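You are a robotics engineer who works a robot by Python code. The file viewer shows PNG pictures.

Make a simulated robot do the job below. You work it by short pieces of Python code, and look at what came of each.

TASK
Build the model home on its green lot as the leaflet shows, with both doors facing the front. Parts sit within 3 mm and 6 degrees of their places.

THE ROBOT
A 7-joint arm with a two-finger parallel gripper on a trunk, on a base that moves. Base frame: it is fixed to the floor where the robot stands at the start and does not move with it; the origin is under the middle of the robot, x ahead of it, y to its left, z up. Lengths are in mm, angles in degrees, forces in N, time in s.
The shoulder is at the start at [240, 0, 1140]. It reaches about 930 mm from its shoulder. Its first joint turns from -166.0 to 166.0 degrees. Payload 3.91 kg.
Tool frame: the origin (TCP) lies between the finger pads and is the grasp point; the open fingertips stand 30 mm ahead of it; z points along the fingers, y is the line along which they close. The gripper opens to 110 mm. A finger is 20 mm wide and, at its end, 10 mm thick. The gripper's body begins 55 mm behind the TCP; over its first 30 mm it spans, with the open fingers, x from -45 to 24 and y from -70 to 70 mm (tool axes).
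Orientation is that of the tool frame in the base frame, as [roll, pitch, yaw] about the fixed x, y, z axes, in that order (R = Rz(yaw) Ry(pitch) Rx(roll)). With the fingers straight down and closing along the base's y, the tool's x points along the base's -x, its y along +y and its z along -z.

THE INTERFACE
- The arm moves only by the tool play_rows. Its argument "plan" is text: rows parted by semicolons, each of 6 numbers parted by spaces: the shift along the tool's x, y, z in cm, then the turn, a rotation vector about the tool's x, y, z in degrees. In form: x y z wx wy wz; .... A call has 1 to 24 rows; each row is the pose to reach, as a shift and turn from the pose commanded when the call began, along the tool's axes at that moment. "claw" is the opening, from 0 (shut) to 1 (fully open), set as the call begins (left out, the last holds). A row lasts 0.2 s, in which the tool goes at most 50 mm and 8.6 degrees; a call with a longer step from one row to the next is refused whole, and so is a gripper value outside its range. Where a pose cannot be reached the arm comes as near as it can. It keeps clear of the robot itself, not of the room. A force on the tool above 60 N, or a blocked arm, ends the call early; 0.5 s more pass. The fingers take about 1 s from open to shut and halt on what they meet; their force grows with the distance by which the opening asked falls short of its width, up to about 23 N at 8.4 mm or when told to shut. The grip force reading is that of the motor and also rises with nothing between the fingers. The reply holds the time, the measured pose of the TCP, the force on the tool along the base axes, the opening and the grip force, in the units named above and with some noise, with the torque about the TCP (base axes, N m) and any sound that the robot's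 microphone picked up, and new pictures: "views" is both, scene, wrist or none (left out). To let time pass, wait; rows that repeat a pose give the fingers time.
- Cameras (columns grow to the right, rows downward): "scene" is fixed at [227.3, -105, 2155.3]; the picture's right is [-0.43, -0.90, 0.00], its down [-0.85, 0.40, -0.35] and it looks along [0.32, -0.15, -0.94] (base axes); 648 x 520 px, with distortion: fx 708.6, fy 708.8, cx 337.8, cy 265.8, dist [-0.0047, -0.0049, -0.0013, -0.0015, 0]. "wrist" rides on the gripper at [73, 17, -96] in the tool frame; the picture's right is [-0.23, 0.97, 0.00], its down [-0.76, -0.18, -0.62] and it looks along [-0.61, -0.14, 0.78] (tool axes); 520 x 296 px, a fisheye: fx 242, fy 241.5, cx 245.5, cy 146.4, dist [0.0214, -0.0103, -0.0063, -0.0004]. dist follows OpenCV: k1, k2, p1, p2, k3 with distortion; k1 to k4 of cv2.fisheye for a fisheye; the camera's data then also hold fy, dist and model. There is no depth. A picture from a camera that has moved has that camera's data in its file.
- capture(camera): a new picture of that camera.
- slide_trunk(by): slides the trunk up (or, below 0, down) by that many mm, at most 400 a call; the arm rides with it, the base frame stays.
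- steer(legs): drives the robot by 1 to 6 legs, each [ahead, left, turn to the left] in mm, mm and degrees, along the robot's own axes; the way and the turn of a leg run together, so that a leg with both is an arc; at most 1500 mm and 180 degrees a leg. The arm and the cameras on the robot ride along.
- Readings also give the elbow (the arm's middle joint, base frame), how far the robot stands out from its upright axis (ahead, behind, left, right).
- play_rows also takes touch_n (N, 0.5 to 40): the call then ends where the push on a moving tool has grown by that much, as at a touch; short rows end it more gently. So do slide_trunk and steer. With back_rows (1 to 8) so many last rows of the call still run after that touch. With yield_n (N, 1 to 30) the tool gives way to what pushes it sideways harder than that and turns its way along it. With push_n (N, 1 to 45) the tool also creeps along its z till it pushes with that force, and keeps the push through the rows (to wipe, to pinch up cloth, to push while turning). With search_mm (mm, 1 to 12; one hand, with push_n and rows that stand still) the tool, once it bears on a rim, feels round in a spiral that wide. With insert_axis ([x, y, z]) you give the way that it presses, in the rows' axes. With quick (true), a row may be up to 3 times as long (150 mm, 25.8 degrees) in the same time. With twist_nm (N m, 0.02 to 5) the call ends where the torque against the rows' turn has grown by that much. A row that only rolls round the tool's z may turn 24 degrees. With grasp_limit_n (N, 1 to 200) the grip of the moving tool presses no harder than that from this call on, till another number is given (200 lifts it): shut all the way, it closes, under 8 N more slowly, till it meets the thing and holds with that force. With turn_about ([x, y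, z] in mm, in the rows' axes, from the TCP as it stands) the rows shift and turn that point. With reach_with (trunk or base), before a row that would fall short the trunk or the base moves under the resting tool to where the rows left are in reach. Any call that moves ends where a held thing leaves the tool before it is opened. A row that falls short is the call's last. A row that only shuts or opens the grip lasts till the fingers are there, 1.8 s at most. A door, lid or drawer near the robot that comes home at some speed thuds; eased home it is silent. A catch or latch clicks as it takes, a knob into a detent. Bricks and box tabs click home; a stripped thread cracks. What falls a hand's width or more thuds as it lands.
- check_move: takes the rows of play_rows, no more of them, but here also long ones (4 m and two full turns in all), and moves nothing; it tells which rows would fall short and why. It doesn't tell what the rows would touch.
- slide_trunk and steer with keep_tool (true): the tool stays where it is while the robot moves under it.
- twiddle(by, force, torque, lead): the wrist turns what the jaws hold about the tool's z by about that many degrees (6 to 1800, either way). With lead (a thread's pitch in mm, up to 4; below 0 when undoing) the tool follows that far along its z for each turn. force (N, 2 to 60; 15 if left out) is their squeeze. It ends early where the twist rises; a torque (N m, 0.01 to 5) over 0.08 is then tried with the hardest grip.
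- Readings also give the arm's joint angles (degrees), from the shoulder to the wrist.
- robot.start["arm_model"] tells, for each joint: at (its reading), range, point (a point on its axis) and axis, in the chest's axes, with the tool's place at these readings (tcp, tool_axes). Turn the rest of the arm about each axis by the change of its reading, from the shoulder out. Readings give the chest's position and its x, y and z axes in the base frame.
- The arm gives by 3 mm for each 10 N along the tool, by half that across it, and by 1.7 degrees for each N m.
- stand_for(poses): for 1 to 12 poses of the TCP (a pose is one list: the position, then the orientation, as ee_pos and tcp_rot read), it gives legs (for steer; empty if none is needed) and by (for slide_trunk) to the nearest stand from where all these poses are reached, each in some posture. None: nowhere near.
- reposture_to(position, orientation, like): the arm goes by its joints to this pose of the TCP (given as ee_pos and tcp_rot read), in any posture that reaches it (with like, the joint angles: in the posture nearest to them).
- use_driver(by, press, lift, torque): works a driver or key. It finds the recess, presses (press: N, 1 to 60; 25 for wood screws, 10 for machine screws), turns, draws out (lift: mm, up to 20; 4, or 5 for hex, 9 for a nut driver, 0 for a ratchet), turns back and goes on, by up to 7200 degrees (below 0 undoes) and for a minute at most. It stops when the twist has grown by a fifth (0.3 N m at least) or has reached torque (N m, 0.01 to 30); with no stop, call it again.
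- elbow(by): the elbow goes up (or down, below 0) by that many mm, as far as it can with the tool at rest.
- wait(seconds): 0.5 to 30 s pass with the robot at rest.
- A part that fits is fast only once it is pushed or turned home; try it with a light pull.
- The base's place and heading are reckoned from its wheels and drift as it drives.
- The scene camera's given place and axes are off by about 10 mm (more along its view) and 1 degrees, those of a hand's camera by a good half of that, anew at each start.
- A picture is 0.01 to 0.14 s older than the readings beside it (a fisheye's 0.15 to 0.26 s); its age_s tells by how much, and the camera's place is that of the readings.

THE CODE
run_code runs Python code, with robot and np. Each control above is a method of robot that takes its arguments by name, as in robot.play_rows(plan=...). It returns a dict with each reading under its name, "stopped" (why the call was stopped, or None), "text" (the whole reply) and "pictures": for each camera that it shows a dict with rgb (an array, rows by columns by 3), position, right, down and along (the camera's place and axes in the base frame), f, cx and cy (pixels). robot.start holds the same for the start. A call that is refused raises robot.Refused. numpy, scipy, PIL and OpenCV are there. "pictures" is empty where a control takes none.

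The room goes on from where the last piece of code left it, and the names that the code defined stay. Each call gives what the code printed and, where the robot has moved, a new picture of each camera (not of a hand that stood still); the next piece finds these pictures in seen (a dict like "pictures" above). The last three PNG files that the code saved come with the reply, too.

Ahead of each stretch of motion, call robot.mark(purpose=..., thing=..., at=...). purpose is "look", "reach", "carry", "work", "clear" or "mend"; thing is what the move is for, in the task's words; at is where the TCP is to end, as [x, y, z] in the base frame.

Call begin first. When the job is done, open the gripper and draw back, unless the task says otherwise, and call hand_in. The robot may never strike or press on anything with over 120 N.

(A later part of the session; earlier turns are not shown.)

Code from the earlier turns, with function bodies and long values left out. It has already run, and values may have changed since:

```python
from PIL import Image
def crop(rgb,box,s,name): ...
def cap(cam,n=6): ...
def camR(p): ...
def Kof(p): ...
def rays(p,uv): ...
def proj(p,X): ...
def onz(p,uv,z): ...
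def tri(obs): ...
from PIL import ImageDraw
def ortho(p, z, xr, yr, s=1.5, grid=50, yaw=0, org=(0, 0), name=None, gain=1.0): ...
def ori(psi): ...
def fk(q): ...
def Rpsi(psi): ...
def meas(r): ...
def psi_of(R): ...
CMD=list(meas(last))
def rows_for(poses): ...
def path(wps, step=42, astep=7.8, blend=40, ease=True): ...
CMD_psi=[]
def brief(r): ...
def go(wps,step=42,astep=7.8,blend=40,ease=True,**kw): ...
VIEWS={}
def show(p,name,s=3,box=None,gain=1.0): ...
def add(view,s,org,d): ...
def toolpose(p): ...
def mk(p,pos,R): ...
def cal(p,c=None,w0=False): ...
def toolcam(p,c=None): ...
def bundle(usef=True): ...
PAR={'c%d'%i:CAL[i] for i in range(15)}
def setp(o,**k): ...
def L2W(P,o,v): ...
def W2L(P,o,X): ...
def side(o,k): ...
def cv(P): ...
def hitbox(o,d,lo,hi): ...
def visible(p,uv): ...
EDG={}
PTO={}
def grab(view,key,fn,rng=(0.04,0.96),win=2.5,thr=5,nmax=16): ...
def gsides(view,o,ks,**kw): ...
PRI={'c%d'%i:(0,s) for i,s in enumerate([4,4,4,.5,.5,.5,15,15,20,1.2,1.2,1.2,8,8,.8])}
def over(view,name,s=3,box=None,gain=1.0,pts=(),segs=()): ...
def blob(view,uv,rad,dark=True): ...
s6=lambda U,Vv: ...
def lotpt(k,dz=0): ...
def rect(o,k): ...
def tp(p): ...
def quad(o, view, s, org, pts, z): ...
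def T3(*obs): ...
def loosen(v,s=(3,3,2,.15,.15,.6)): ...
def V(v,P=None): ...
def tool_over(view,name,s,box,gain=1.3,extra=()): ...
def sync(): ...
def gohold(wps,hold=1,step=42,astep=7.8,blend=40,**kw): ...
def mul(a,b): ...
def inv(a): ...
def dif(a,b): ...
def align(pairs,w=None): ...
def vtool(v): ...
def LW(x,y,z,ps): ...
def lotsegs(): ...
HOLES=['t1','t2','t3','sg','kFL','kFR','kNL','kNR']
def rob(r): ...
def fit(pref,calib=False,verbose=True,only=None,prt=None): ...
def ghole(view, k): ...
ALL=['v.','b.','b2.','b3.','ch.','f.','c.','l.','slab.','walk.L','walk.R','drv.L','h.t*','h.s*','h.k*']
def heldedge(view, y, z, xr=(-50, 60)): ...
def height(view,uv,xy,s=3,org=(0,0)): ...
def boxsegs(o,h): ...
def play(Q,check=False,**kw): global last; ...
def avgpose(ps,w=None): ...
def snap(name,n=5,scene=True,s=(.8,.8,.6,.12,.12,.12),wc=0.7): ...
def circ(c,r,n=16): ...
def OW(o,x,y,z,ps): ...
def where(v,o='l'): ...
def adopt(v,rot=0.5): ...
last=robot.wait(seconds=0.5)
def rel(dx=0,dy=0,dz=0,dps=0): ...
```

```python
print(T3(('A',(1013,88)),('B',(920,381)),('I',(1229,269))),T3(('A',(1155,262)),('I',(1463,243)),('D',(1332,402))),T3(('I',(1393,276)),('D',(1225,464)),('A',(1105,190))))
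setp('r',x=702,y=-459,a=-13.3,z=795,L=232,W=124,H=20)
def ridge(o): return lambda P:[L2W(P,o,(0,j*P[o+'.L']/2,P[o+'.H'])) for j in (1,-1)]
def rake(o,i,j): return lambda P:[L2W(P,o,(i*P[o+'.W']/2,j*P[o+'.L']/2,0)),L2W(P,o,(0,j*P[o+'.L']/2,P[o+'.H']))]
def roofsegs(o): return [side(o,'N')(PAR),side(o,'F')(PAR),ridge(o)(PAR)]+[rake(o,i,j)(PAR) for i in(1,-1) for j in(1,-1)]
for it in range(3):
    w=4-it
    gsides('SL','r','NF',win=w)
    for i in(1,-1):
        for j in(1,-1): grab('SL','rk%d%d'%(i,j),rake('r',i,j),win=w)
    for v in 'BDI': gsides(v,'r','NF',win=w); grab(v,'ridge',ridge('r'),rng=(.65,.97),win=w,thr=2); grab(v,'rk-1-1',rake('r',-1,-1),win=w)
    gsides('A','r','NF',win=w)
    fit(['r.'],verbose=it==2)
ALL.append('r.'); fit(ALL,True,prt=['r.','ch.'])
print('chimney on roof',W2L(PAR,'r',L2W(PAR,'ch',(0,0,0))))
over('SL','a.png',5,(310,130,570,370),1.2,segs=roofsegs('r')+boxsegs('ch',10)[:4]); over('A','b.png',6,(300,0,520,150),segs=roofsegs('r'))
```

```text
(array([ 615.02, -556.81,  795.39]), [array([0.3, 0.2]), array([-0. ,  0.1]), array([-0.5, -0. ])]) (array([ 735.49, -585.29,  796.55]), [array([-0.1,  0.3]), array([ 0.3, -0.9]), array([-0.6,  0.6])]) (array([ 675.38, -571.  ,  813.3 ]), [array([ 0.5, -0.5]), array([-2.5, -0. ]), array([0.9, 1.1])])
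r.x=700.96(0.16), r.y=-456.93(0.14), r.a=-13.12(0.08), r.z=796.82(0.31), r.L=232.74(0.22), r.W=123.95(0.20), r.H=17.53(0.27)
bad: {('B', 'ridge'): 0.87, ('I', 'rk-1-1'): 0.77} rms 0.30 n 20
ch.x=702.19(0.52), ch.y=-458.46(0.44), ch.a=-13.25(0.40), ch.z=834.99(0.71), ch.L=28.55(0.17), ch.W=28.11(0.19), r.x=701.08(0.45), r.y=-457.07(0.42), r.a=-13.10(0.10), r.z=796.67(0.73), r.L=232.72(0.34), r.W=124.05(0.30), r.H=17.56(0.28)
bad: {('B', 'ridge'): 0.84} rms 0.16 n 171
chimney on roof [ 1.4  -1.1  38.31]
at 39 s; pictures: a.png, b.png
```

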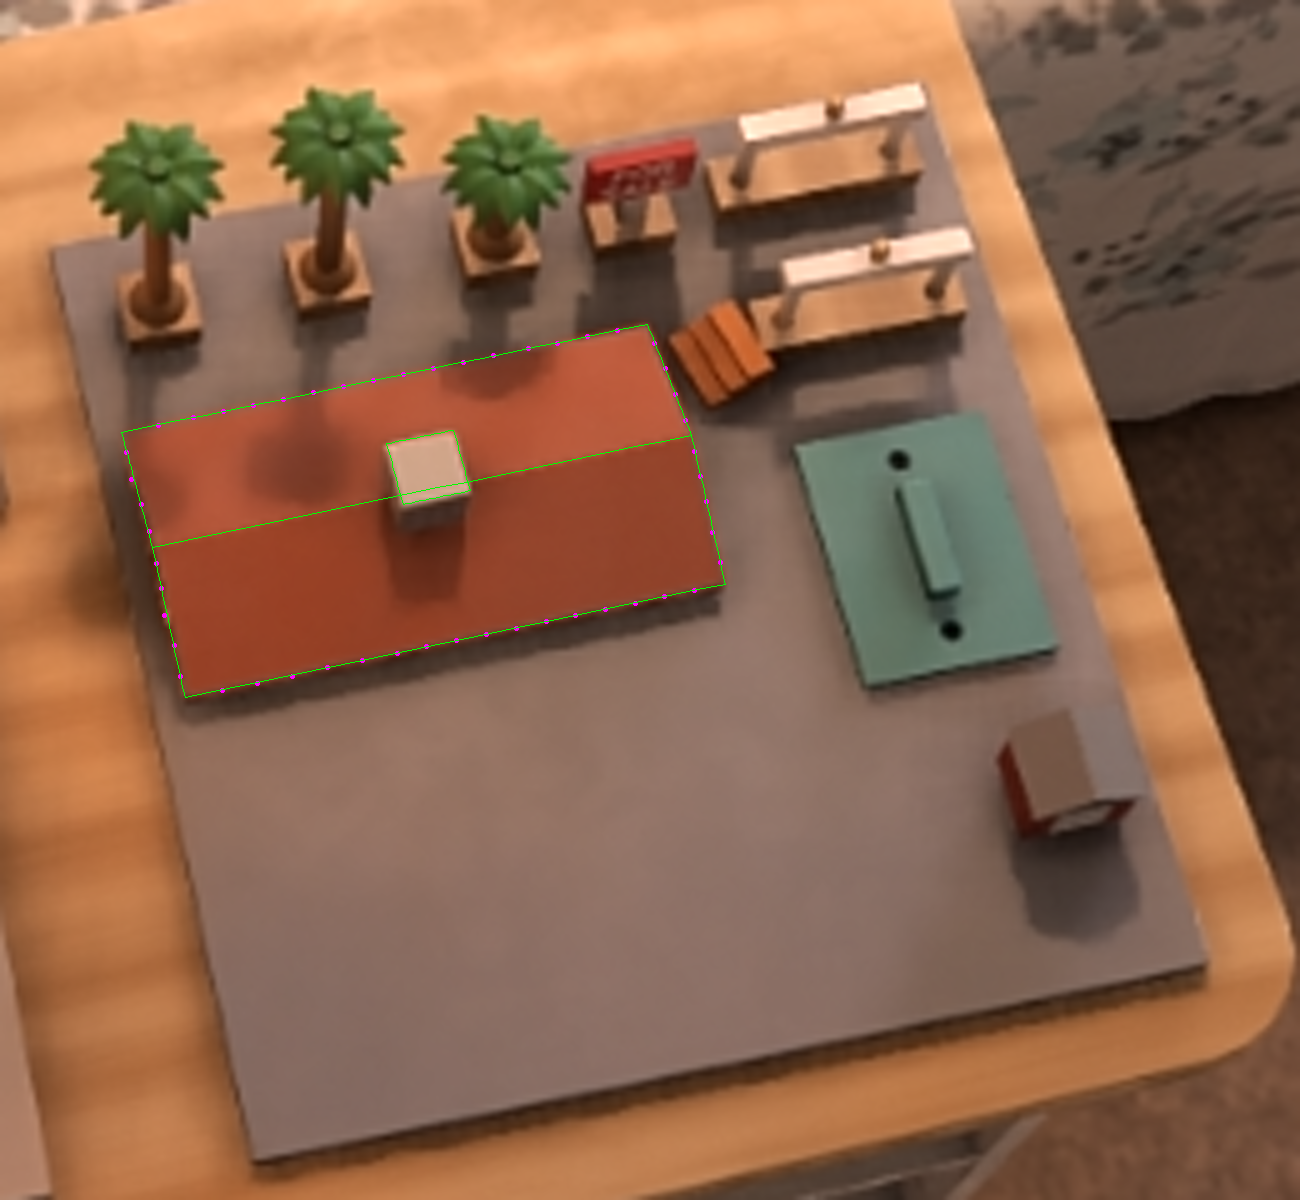

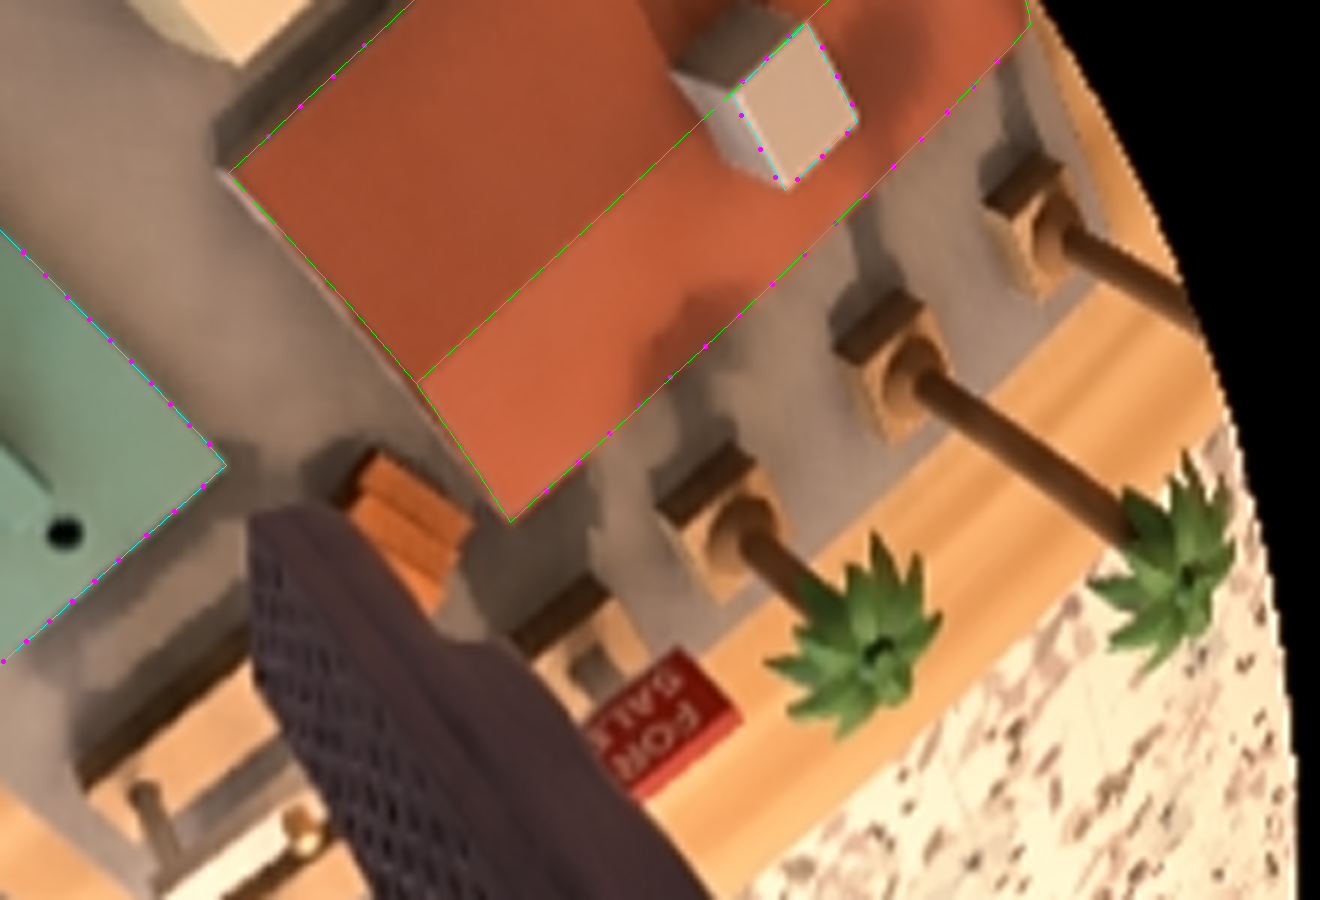

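```python
EDG.pop(('B','ridge'))
CMD[0]=CMD[0]+[.5,.3,-.3]
robot.mark(purpose="reach",thing="house roof",at=[PAR['r.x'],PAR['r.y'],851])
wp=[LW(34,36,925,89),OW('r',-10,40,925,8),OW('r',0,0,895,0)]
go(wp,blend=[25,30],check=True)
gohold(wp,blend=[25,30],claw=46/110)
Q_=snap('Q')
for it in range(2):
    gsides('Q','r','NF',win=4-2*it); gsides('Q','ch','NFLR',win=4-2*it)
    for j in(1,-1): grab('Q','rk-1%d'%j,rake('r',-1,j),win=4-2*it); grab('Q','rk1%d'%j,rake('r',1,j),win=4-2*it)
    gsides('Q','c','NFLR',win=3-it)
    fit(ALL,True,it==1,prt=['v.Q','r.','ch.','c0','c1','c2','c3','c4','c5'])
where('Q','r')
over('Q','a.png'); show(VIEWS['SQ'],'b.png',6,(115,235,335,415),1.4)
```

```text
14 every row is in reach
t 42.3 pos [701.5, -456.2, 894.8] psi -13.1 rot [179.9, 0.0, 166.9] F [-0.5, 0.4, -0.3] T [0.0, -0.01, -0.02] w 45.7 gf 0.1 stop None
   cmd [ 701.08 -457.07  895.  ] q [-42.9, 82.7, 90.3, 105.2, -82.9, -91.8, -62.0] elbow [574.2, -118.0, 1091.5] chest [150.8, -242.3, 1141.0]
   >> joints allow a turn about the tool's z of: [230.0, -110.0]
Q meas-cmd [ 0.42  0.87 -0.2   0.1  -0.02  0.  ] pic-cmd [-0.24 -0.78  0.92  0.09  0.02  0.05]
ch.x=702.28(0.45), ch.y=-458.30(0.39), ch.a=-13.25(0.35), ch.z=835.16(0.67), ch.L=28.72(0.16), ch.W=28.25(0.16), r.x=701.53(0.40), r.y=-457.46(0.37), r.a=-13.07(0.09), r.z=796.07(0.63), r.L=232.86(0.33), r.W=124.34(0.26), r.H=17.75(0.26), v.Q0=-0.36(0.41), v.Q1=0.54(0.37), v.Q2=-0.06(0.36), v.Q3=0.13(0.09), v.Q4=0.06(0.10), v.Q5=-0.03(0.07), c0=1.10(0.27), c1=-2.58(0.25), c2=1.50(0.39), c3=0.52(0.05), c4=0.05(0.07), c5=-0.07(0.07), c10=-0.43(0.13), c11=-0.00(0.07), c12=-2.28(0.84), c13=-2.34(1.03), c14=-0.00(0.09)
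bad: {('Q', 'chL'): 0.96, ('Q', 'rk11'): 0.74} rms 0.18 n 184
tcp in r [-0.94  0.76 99.14] z 895.2 psi -0.04 [179.82  -0.1  166.89] vs cmd [-0.29  0.57  0.21  0.19  0.06 -0.01]
at 42 s; pictures: scene, wrist, a.png, b.png
```

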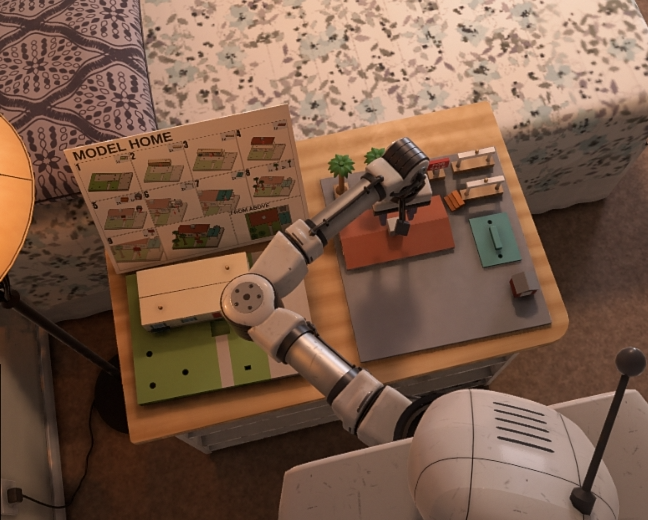

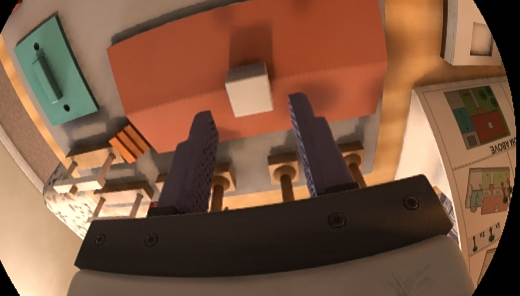

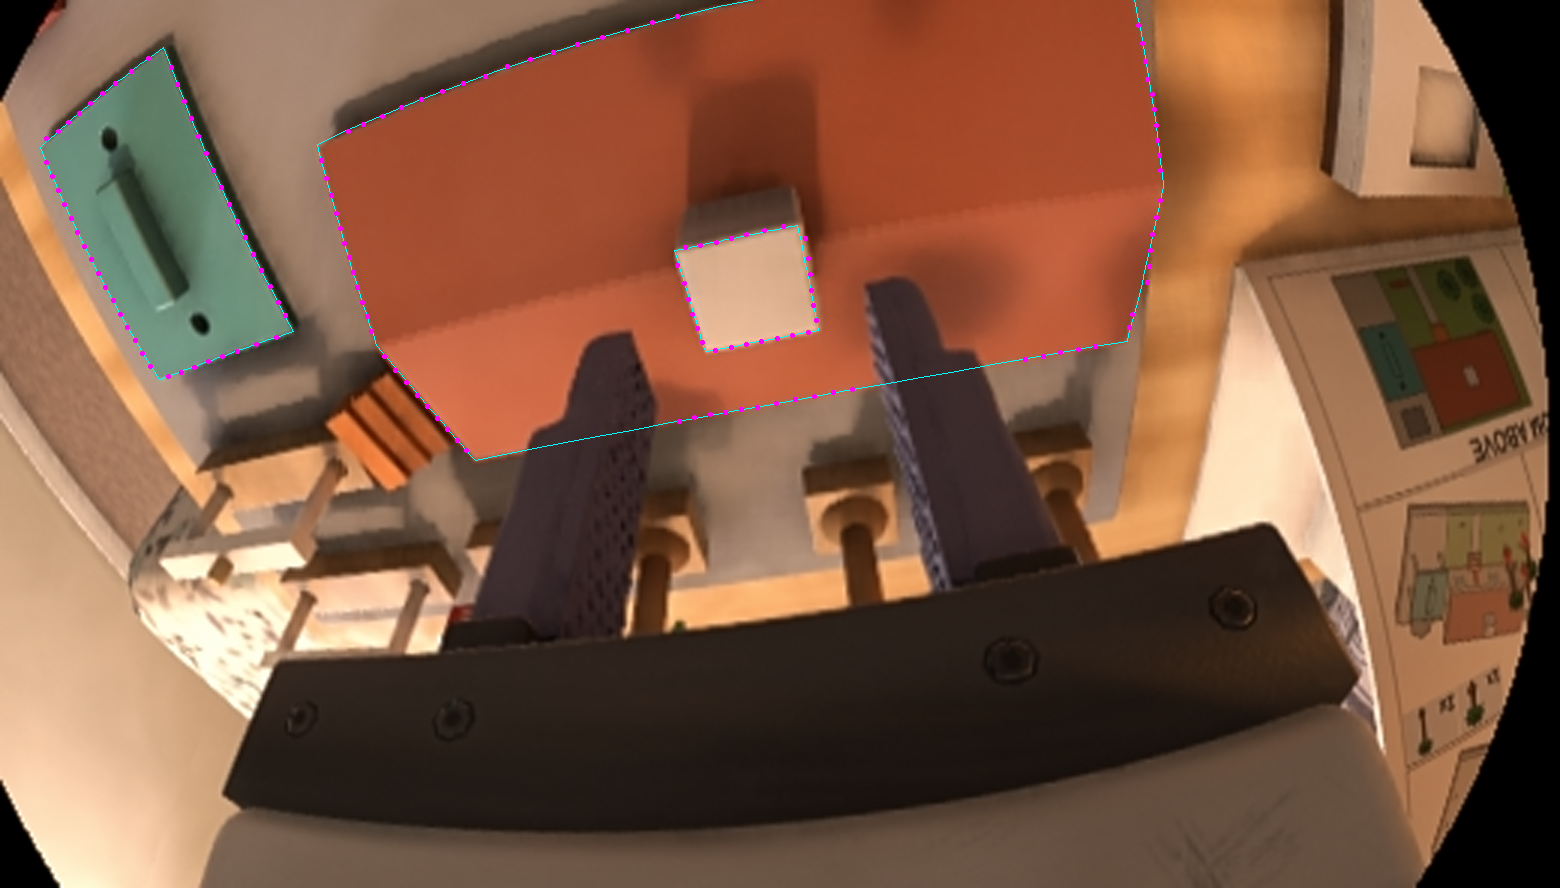

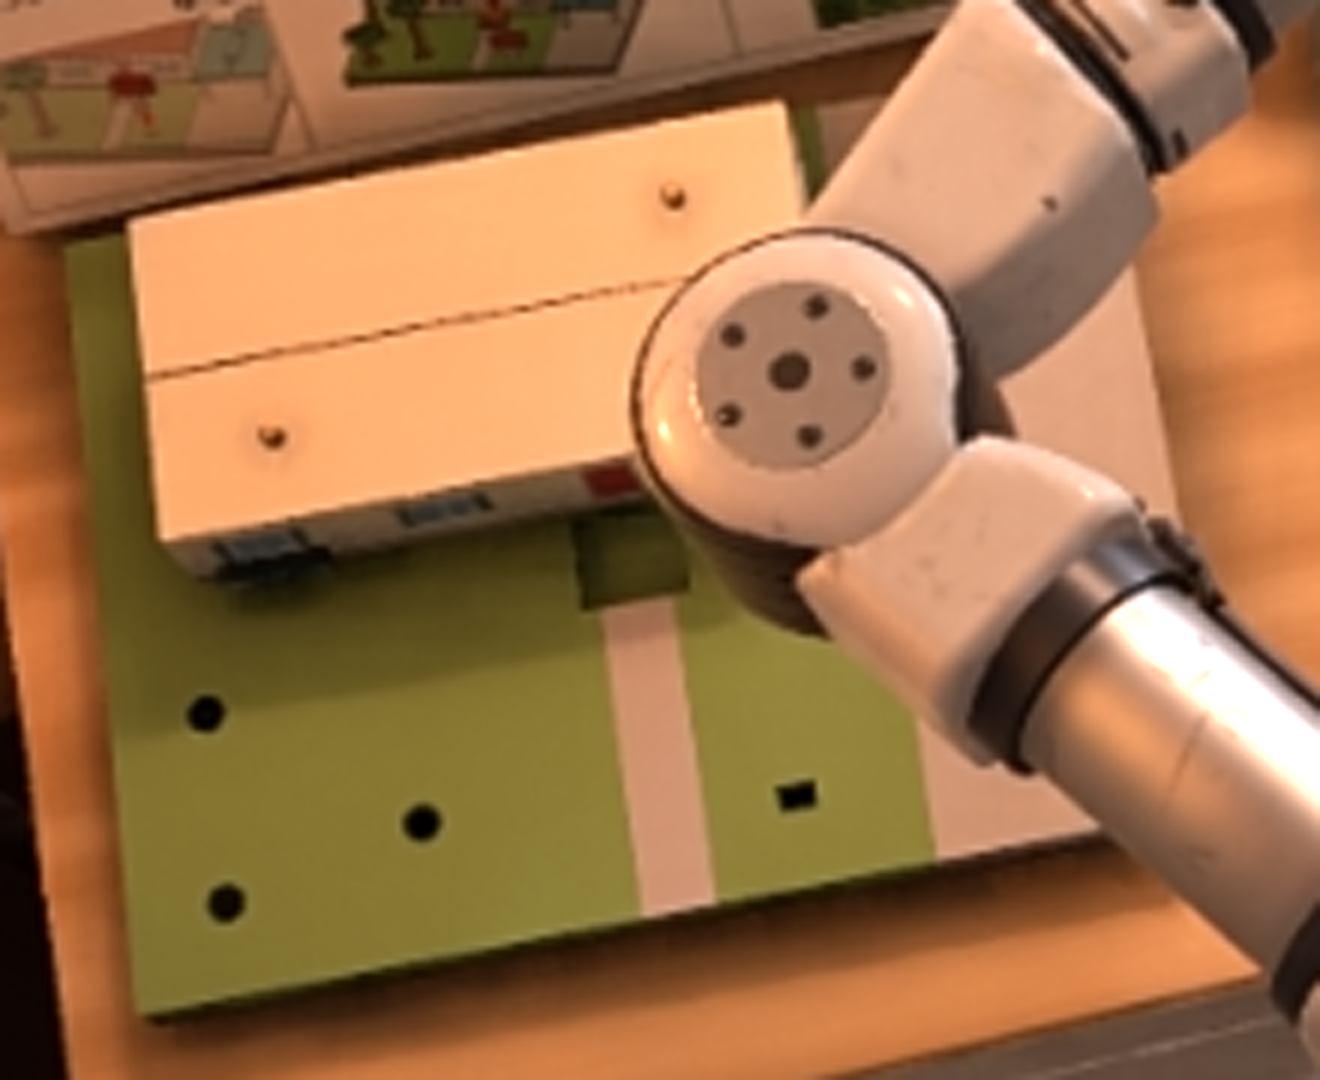

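```python
EDG.pop(('Q','chL'))
q=LW(33.6,36,0,0); setp('fp',x=q[0],y=q[1],a=PAR['l.a'],z=851.4,L=220.1,W=56.2); PRI['fp.z']=(851.4,.5); PRI['fp.L']=(220.1,.1); PRI['fp.W']=(56.2,.1); ALL.append('fp.')
gsides('SQ','fp','L'); gsides('SQ','fp','N',rng=(.03,.65)); gsides('SP','fp','N',rng=(.65,.97)); gsides('SQ','bp','LF')
for k in ('t1','t2'): ghole('P',k)
for k in 'LR': grab('P','walk'+k,rect('walk',k),rng=(.05,.9),thr=3,win=3)
gsides('P','bp','F',rng=(.05,.85)); gsides('P','fp','N',rng=(.05,.85))
fit(ALL,True,prt=['fp.','bp.'])
for o in('bp','fp'): print(o,W2L(PAR,'l',L2W(PAR,o,(0,0,0))),PAR[o+'.a']-PAR['l.a'])
adopt('Q')
q=OW('r',0,0,851,0)
go([q],step=20,claw=38/110)
play([q],claw=0)
R_=snap('R')
if 26<last['gripper_width']<29.5:
    robot.mark(purpose="carry",thing="house roof",at=list(LW(62,36,917,0)[:3]))
    gohold([OW('r',-6,0,958,0),LW(66,-40,952,0),LW(62.2,36,938,0)],blend=[45,40])
    T_=snap('T')
    over('T','a.png',segs=lotsegs(),pts=[lotpt(k)(PAR) for k in HOLES])
```

```text
P t1 off [-0.24  0.99] dia 12.6
P t2 off [-0.14  0.94] dia 12.5
bp.x=773.42(0.40), bp.y=-38.86(0.41), bp.a=-14.61(0.11), bp.z=851.50(0.35), bp.L=220.10(0.10), bp.W=56.23(0.09), fp.x=718.00(0.36), fp.y=-24.57(0.45), fp.a=-14.38(0.12), fp.z=851.42(0.44), fp.L=220.10(0.10), fp.W=56.20(0.10)
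bad: {('Q', 'rk11'): 0.75} rms 0.17 n 194
bp [90.92 35.65 50.17] -0.09736511076126497
fp [33.69 35.6  50.09] 0.13330970143833376
t 43.6 pos [702.1, -457.8, 851.2] psi -13.1 rot [179.9, 0.0, 166.9] F [-0.2, -1.0, 0.0] T [0.02, 0.0, 0.0] w 37.4 gf 0.0 stop None
   cmd [ 701.44 -457.32  851.  ] q [-42.7, 79.1, 93.8, 103.8, -78.4, -89.1, -61.4] elbow [572.3, -122.1, 1069.2] chest [150.8, -242.3, 1141.1]
   >> joints allow a turn about the tool's z of: [230.0, -120.0]
t 44.1 pos [702.2, -457.4, 851.1] psi -13.2 rot [-179.8, 0.0, 166.8] F [0.7, 0.3, -0.4] T [-0.18, 0.04, 0.03] w 29.7 gf 23.3 stop None
   cmd [ 701.44 -457.32  851.  ] q [-42.9, 78.9, 93.7, 103.8, -78.6, -89.0, -61.1] elbow [569.9, -120.6, 1068.7] chest [150.8, -242.3, 1141.1]
   >> mean force: [-0.22, 0.0, 0.25]
   >> joints allow a turn about the tool's z of: [230.0, -120.0]
R meas-cmd [ 0.76 -0.08  0.1  -0.19  0.05 -0.12] pic-cmd [ 0.85 -0.13 -0.84 -0.25  0.07 -0.07]
at 44 s; pictures: scene, wrist
```

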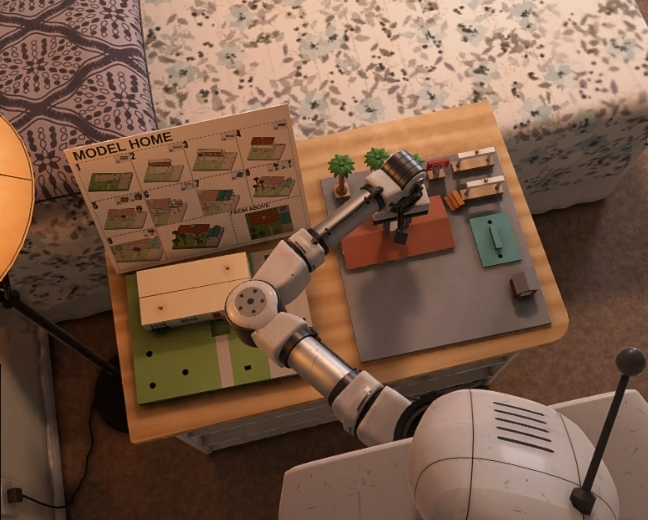

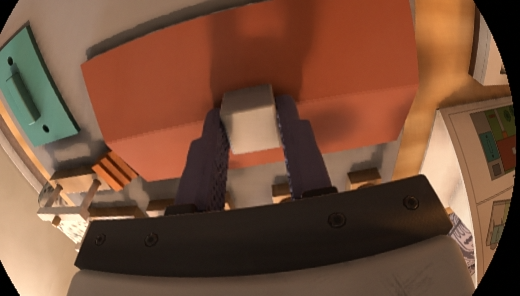

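```python
robot.mark(purpose="carry",thing="house roof",at=list(LW(62,36,917,0)[:3]))
gohold([OW('r',-6,0,958,0),LW(66,-40,952,0),LW(62.3,35.7,938,0)],blend=[45,40])
T_=snap('T')
over('T','a.png',segs=lotsegs(),pts=[lotpt(k)(PAR) for k in HOLES])
```

```text
t 47.6 pos [745.7, -31.6, 936.1] psi -14.4 rot [-179.9, 0.1, 165.6] F [0.0, -0.7, -0.9] T [-0.01, 0.03, 0.0] w 29.7 gf 23.3 stop None
   cmd [745.72 -31.64 938.  ] q [-84.0, 85.1, 85.3, 92.2, -85.4, -94.7, -6.3] elbow [398.5, 63.4, 1114.6] chest [149.9, -243.6, 1141.4]
   >> joints allow a turn about the tool's z of: [170.0, -170.0]
T meas-cmd [-0.02  0.04 -1.9  -0.12 -0.07  0.11] pic-cmd [ 1.24 -0.24 -1.29 -0.1  -0.22  0.16]
at 48 s; pictures: scene, wrist, a.png
```

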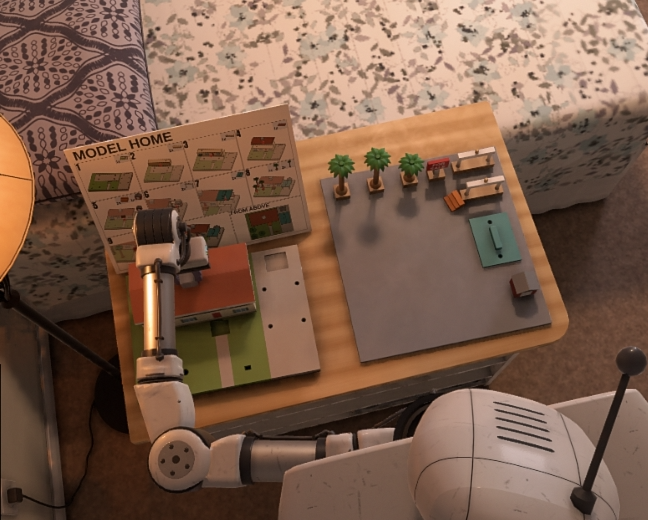

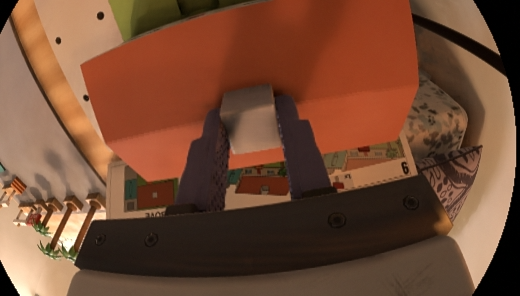

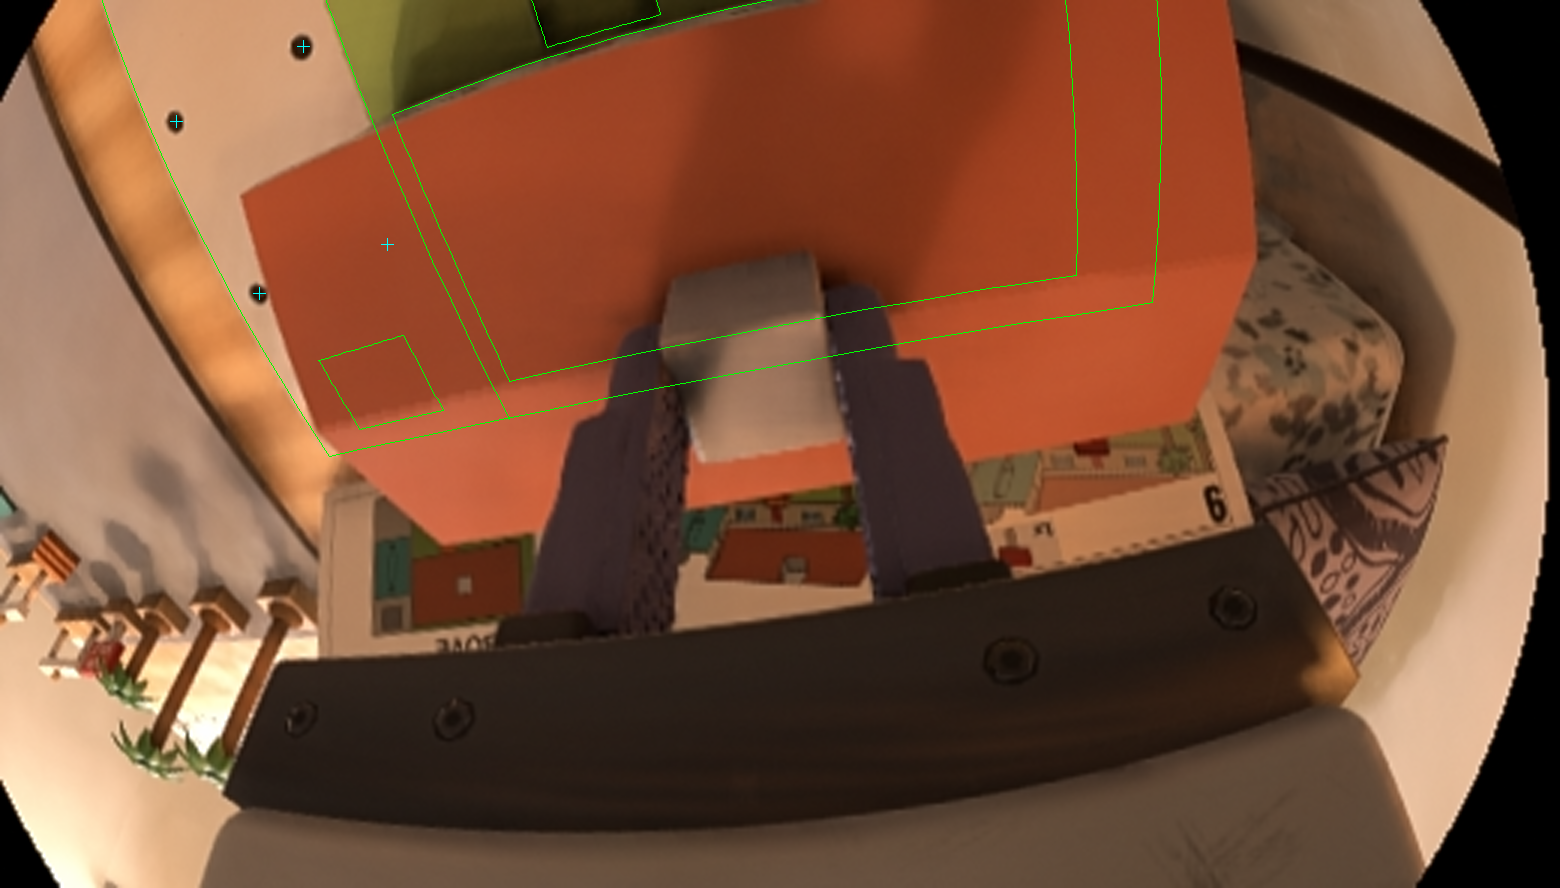

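```python
for k in list(EDG):
    if k[1].startswith('ch') and k[1] in('chN','chL') and k[0] in 'ABCDE': EDG.pop(k)
for k in ('kNL','kNR','kFR'): ghole('T',k)
grab('T','drvL',rect('drv','L'),rng=(.25,.48),thr=3); gsides('T','l','R',rng=(.2,.85))
t,R=vtool('T'); setp('rt',x=t[0],y=t[1],a=psi_of(R),z=t[2]-54.8,L=232.8,W=124.3,H=17.7)
for k in 'LWH': PRI['rt.'+k]=(PAR['r.'+k],.1)
ALL.append('rt.')
for it in range(2):
    w=3-it; gsides('T','rt','NF',win=w)
    for i in(1,-1):
        for j in(1,-1): grab('T','rk%d%d'%(i,j),rake('rt',i,j),win=w); grab('ST','rk%d%d'%(i,j),rake('rt',i,j),win=1.5)
    gsides('ST','rt','N',rng=(.45,.97),win=1.5); gsides('ST','rt','F',rng=(.7,.97),win=1.5)
    fit(ALL,True,it==1,prt=['rt.','v.T'])
where('T'); print('roof',W2L(PAR,'l',L2W(PAR,'rt',(0,0,0))),PAR['rt.a']-PAR['l.a'])
for o in('bp','fp'): print(o,W2L(PAR,'l',L2W(PAR,o,(0,0,0))),PAR[o+'.a']-PAR['l.a'])
```

```text
T kNL off [-0.18 -0.89] dia 9.1
T kNR off [-0.23 -0.98] dia 9.1
T kFR off [0.23 0.82] dia 10.8
v.T0=-0.39(0.43), v.T1=-0.44(0.40), v.T2=-1.03(0.37), v.T3=0.01(0.09), v.T4=0.00(0.10), v.T5=-0.03(0.09), rt.x=746.28(0.38), rt.y=-32.06(0.33), rt.a=-14.79(0.15), rt.z=880.91(0.51), rt.L=232.81(0.10), rt.W=124.44(0.10), rt.H=17.74(0.10)
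bad: {('Q', 'rk11'): 0.74, ('T', 'rtN'): 1.42, ('ST', 'rk-1-1'): 0.75, ('ST', 'rtN'): 0.63, ('ST', 'rtF'): 0.65, ('T', 'kFR'): 0.64} rms 0.23 n 201
tcp in l [ 62.53  35.44 134.1 ] z 935.8 psi 0.11 [-179.96    0.12  165.56] vs cmd [ 0.06 -0.51 -2.21 -0.07 -0.1   0.07]
roof [62.99 35.66 79.22] -0.24933898458207437
bp [90.99 35.47 49.87] -0.09960560253207973
fp [33.99 35.45 49.95] 0.15929983846156226
at 48 s; pictures: none, as the robot has not moved
```

```python
over('T','a.png',5,(60,0,320,190)); over('ST','b.png',8,(115,235,290,345),1.5)
d=np.abs(T_['f32']-R_['f32']).max(2)
Image.fromarray(np.clip(d*3,0,255).astype(np.uint8)).resize((1040,592)).save('c.png')
```

```text
at 48 s; pictures: a.png, b.png, c.png
```

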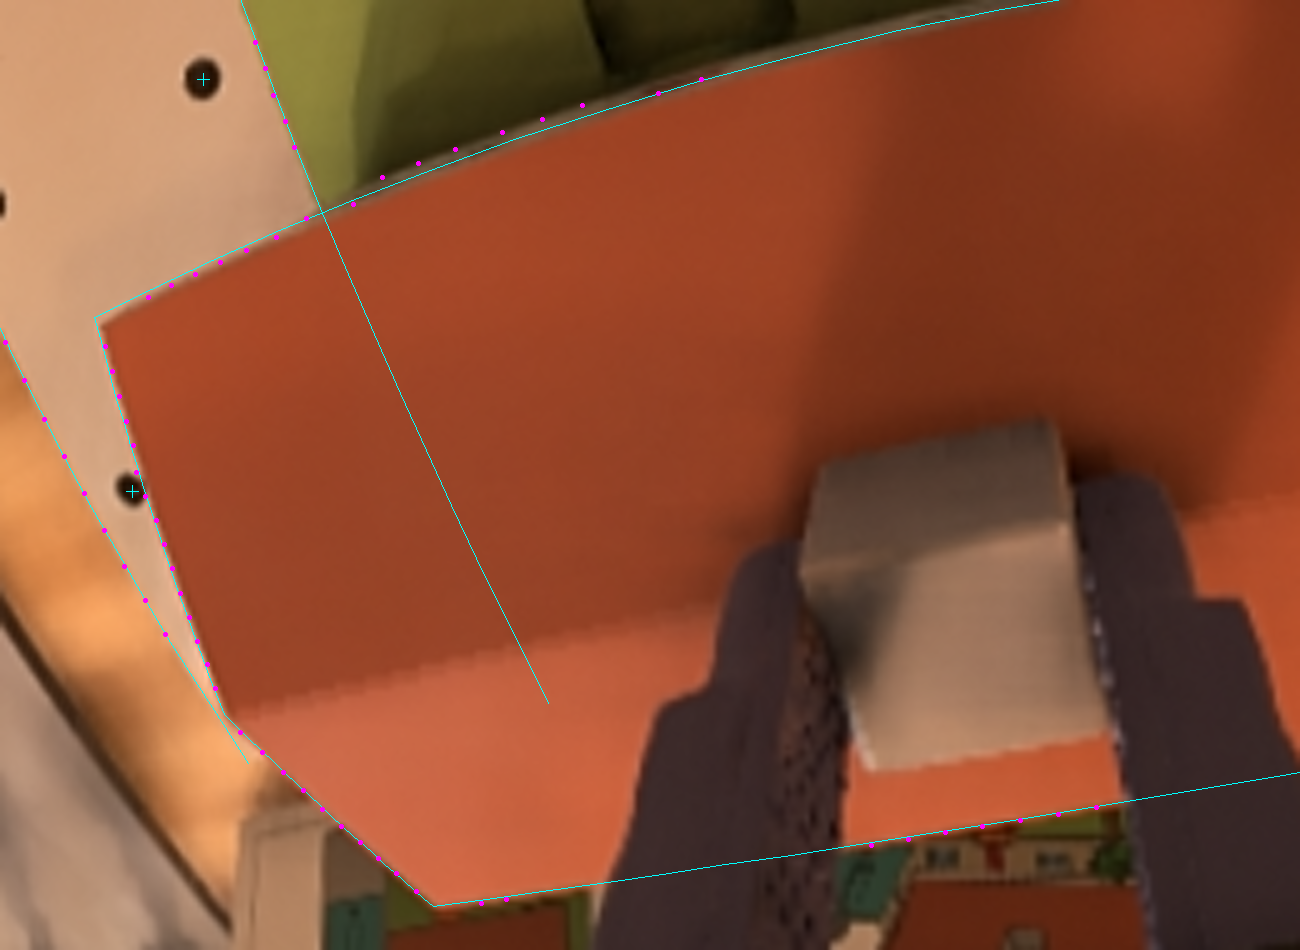

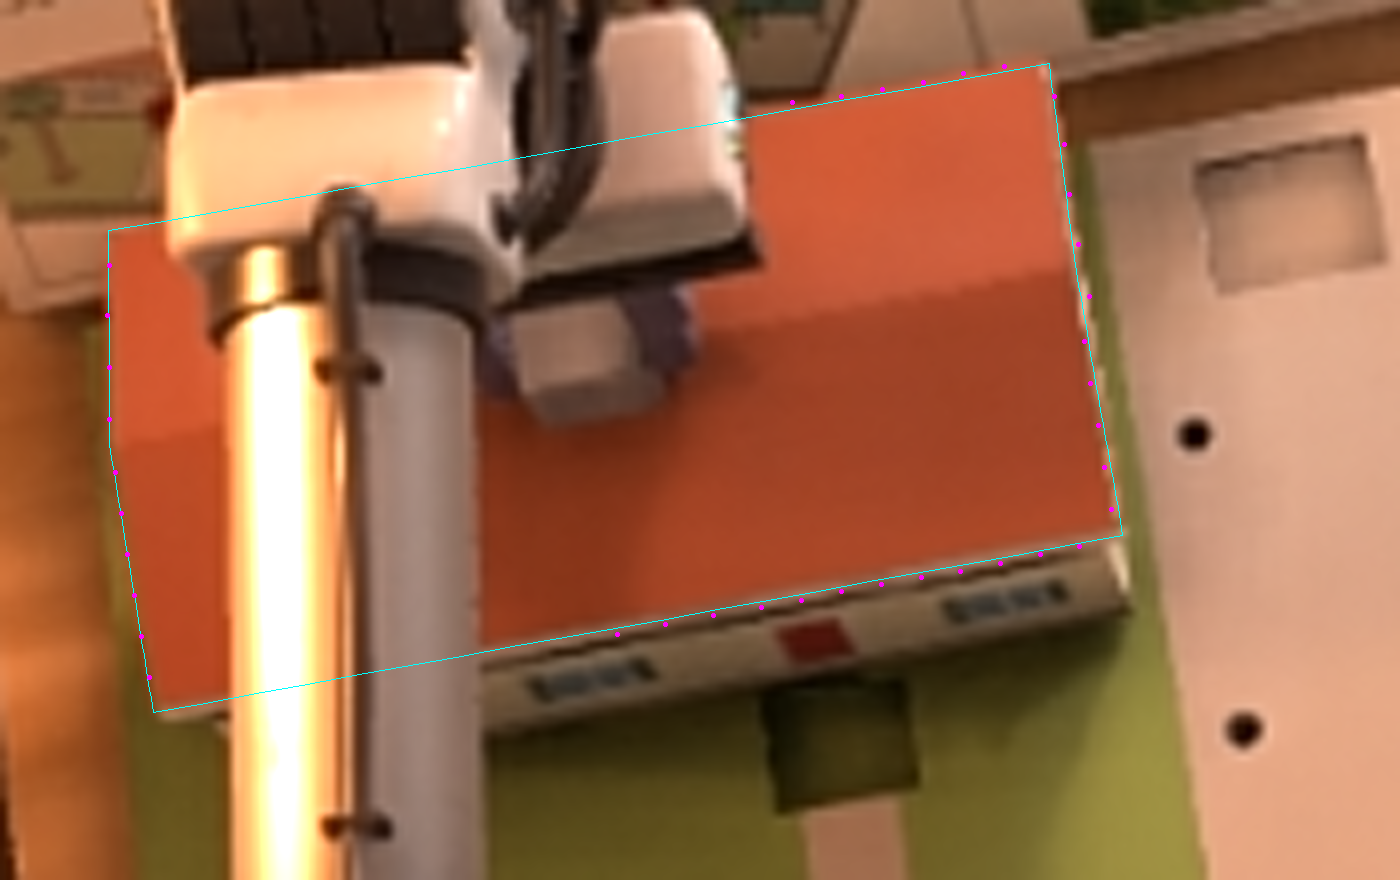

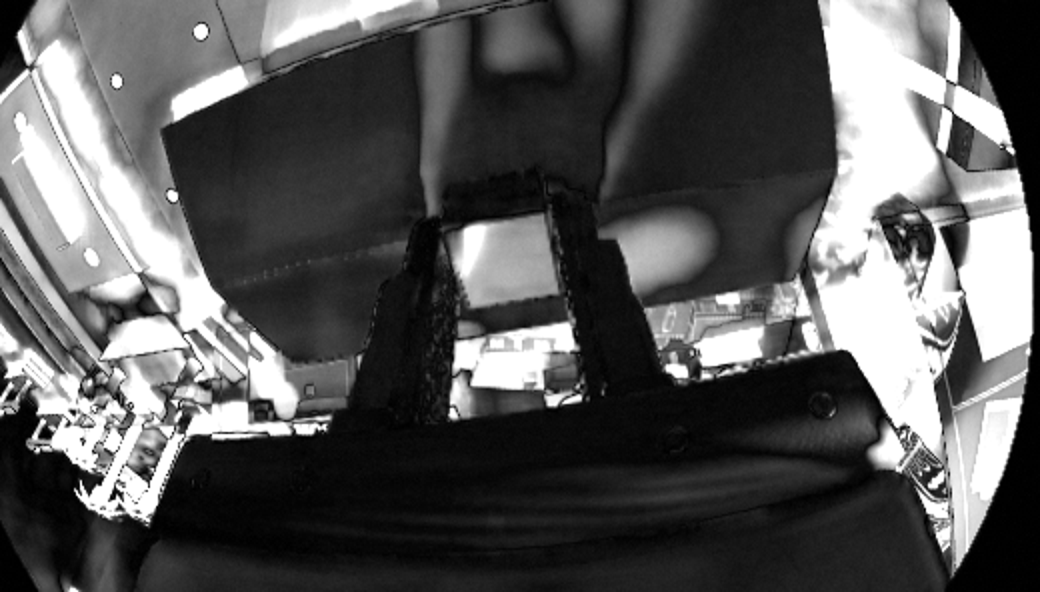

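```python
for k in [('ST','rtN'),('ST','rk-1-1'),('ST','rk1-1')]: EDG.pop(k)
PTO.pop(('T','kFR'))
gsides('T','rt','N',rng=(.84,.98),win=2)
fit(ALL,True,prt=['rt.','v.T'])
where('T'); rl=W2L(PAR,'l',L2W(PAR,'rt',(0,0,0))); ra=PAR['rt.a']-PAR['l.a']; print('roof',rl,ra)
pb=W2L(PAR,'l',L2W(PAR,'bp',(0,-70,0))); pf=W2L(PAR,'l',L2W(PAR,'fp',(0,70,0))); tg=(pb+pf)/2; print(pb,pf,tg)
adopt('T'); dx,dy=(tg-rl)[:2]; print(dx,dy)
assert abs(dx)<2 and abs(dy)<2 and abs(ra)<.6
q=np.array(rel(dx,dy,0,-ra))
r=play([np.r_[q[:2],z,q[3]] for z in (932,928,924,920,917,914)],touch_n=6)
U_=snap('U')
over('U','a.png',segs=lotsegs(),pts=[lotpt(k)(PAR) for k in HOLES])
```

```text
v.T0=0.27(0.43), v.T1=-0.29(0.42), v.T2=-0.92(0.37), v.T3=0.05(0.09), v.T4=0.01(0.10), v.T5=-0.07(0.09), rt.x=747.43(0.39), rt.y=-31.88(0.36), rt.a=-14.67(0.16), rt.z=881.09(0.52), rt.L=232.82(0.10), rt.W=124.28(0.10), rt.H=17.75(0.10)
bad: {('Q', 'rk11'): 0.75} rms 0.16 n 197
tcp in l [ 63.14  35.46 134.45] z 935.9 psi 0.04 [-179.99    0.1   165.52] vs cmd [ 0.72 -0.37 -2.1  -0.04 -0.09  0.03]
roof [64.07 35.83 79.65] -0.16249311336160055
[ 90.84 -34.28  50.06] [ 33.54 105.66  50.  ] [62.19 35.69 50.03]
-1.8804886128551601 -0.13609449512649263
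t 49.1 pos [744.0, -32.2, 916.7] psi -14.3 rot [-179.9, 0.0, 165.7] F [-0.4, 0.2, 1.3] T [-0.06, -0.07, 0.05] w 29.7 gf 22.1 stop None
   cmd [744.59 -31.67 914.  ] q [-84.3, 83.4, 86.6, 92.4, -83.7, -93.7, -6.2] elbow [399.1, 63.0, 1102.6] chest [149.7, -243.6, 1141.5]
   >> joints allow a turn about the tool's z of: [170.0, -170.0]
U meas-cmd [-0.59 -0.53  2.7  -0.1   0.02  0.03] pic-cmd [ 0.33  0.76  2.31 -0.12 -0.03  0.09]
at 49 s; pictures: scene, wrist, a.png
```

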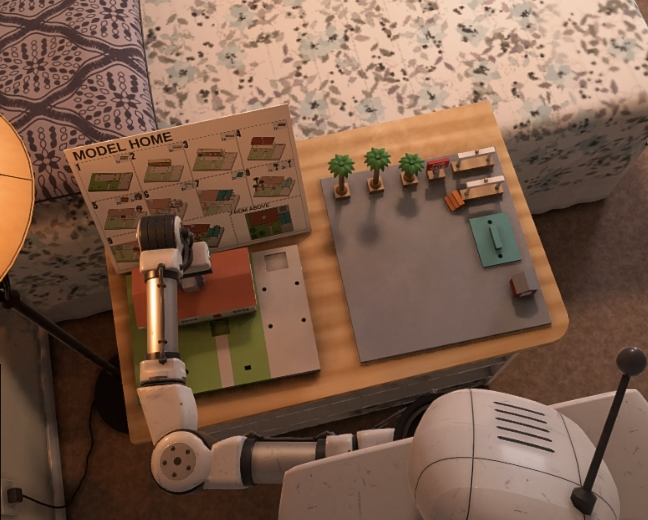

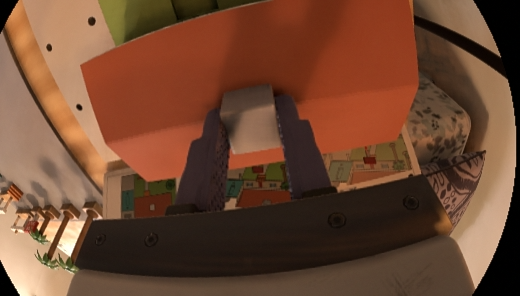

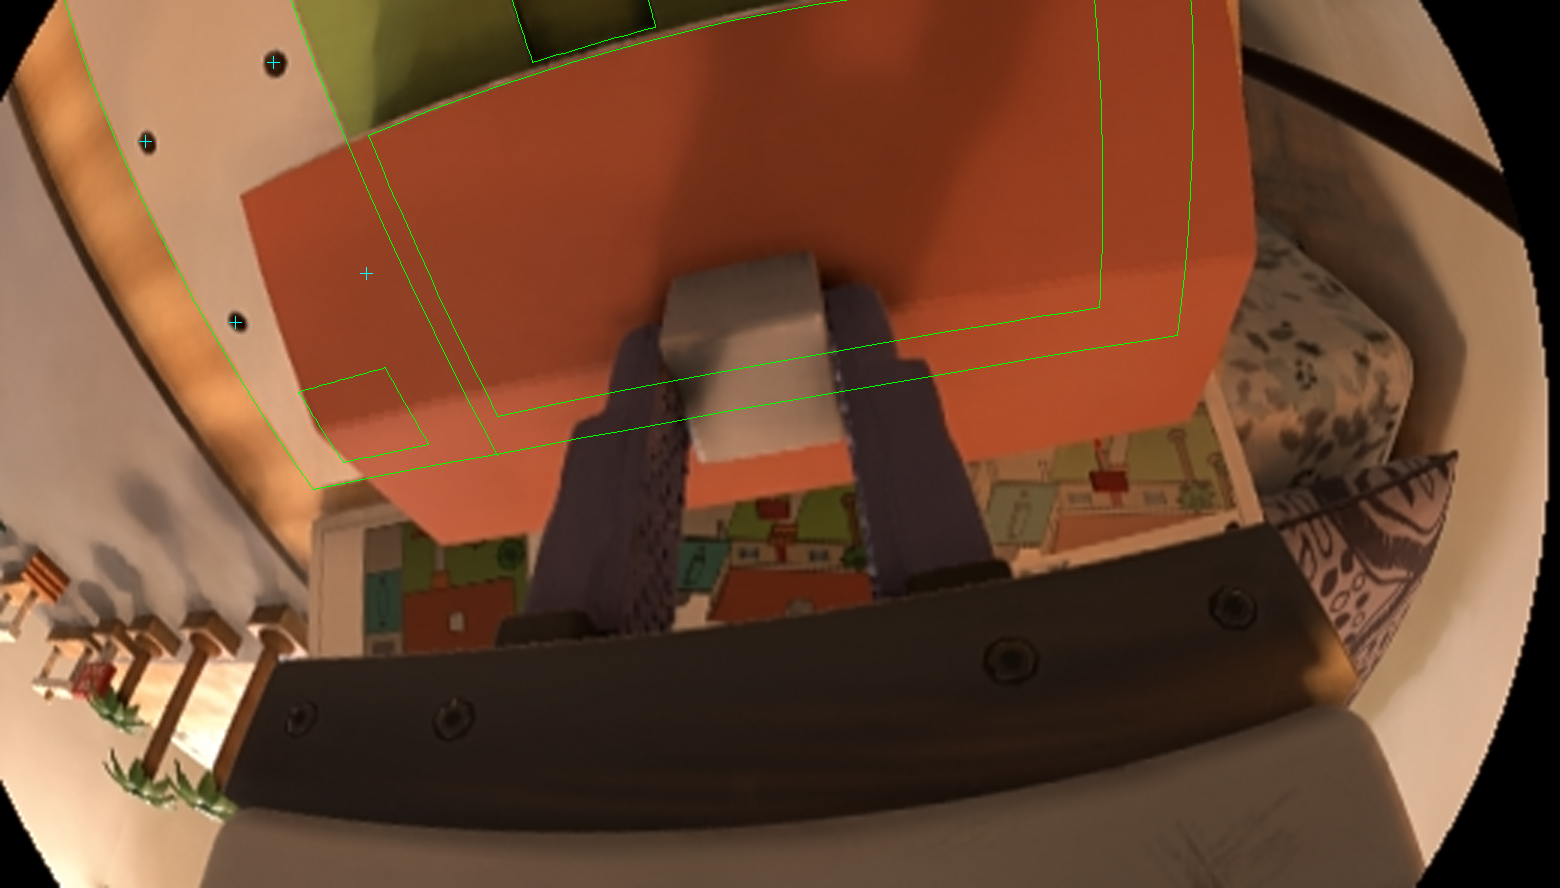

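```python
def patch(view,X,half=24,s=10,gain=1.2,segs=(),pts=()):
    uv=proj(V(view),X)[0]; h,w=VIEWS[view]['rgb'].shape[:2]
    u0=int(np.clip(uv[0]-half,0,w-2*half)); v0=int(np.clip(uv[1]-half,0,h-2*half)); over(view,'tmp_.jpg',s,(u0,v0,u0+2*half,v0+2*half),gain,segs=segs,pts=pts)
    im=Image.open('tmp_.jpg').copy(); ImageDraw.Draw(im).text((3,3),'%s %d %d'%(view,u0,v0),fill=(255,255,0)); return im,(u0,v0)
SH={}
def sheet(views,X,name,half=24,s=10,cols=3,**kw):
    n=2*half*s; W=Image.new('RGB',(n*min(cols,len(views)),n*((len(views)+cols-1)//cols)))
    for i,v in enumerate(views):
        im,o=patch(v,X,half,s,**kw); W.paste(im,(i%cols*n,i//cols*n)); SH[(name,v)]=(s,(o[0]-i%cols*n/s,o[1]-i//cols*n/s))
    W.save(name)
def TS(name,**obs): return T3(*[(v,SH[(name,v)][0],SH[(name,v)][1],uv) for v,uv in obs.items()])
sheet(['SU','Q','R','I','J','D'],[707,-607,797],'a.png')
```

```text
at 49 s; pictures: a.png
```

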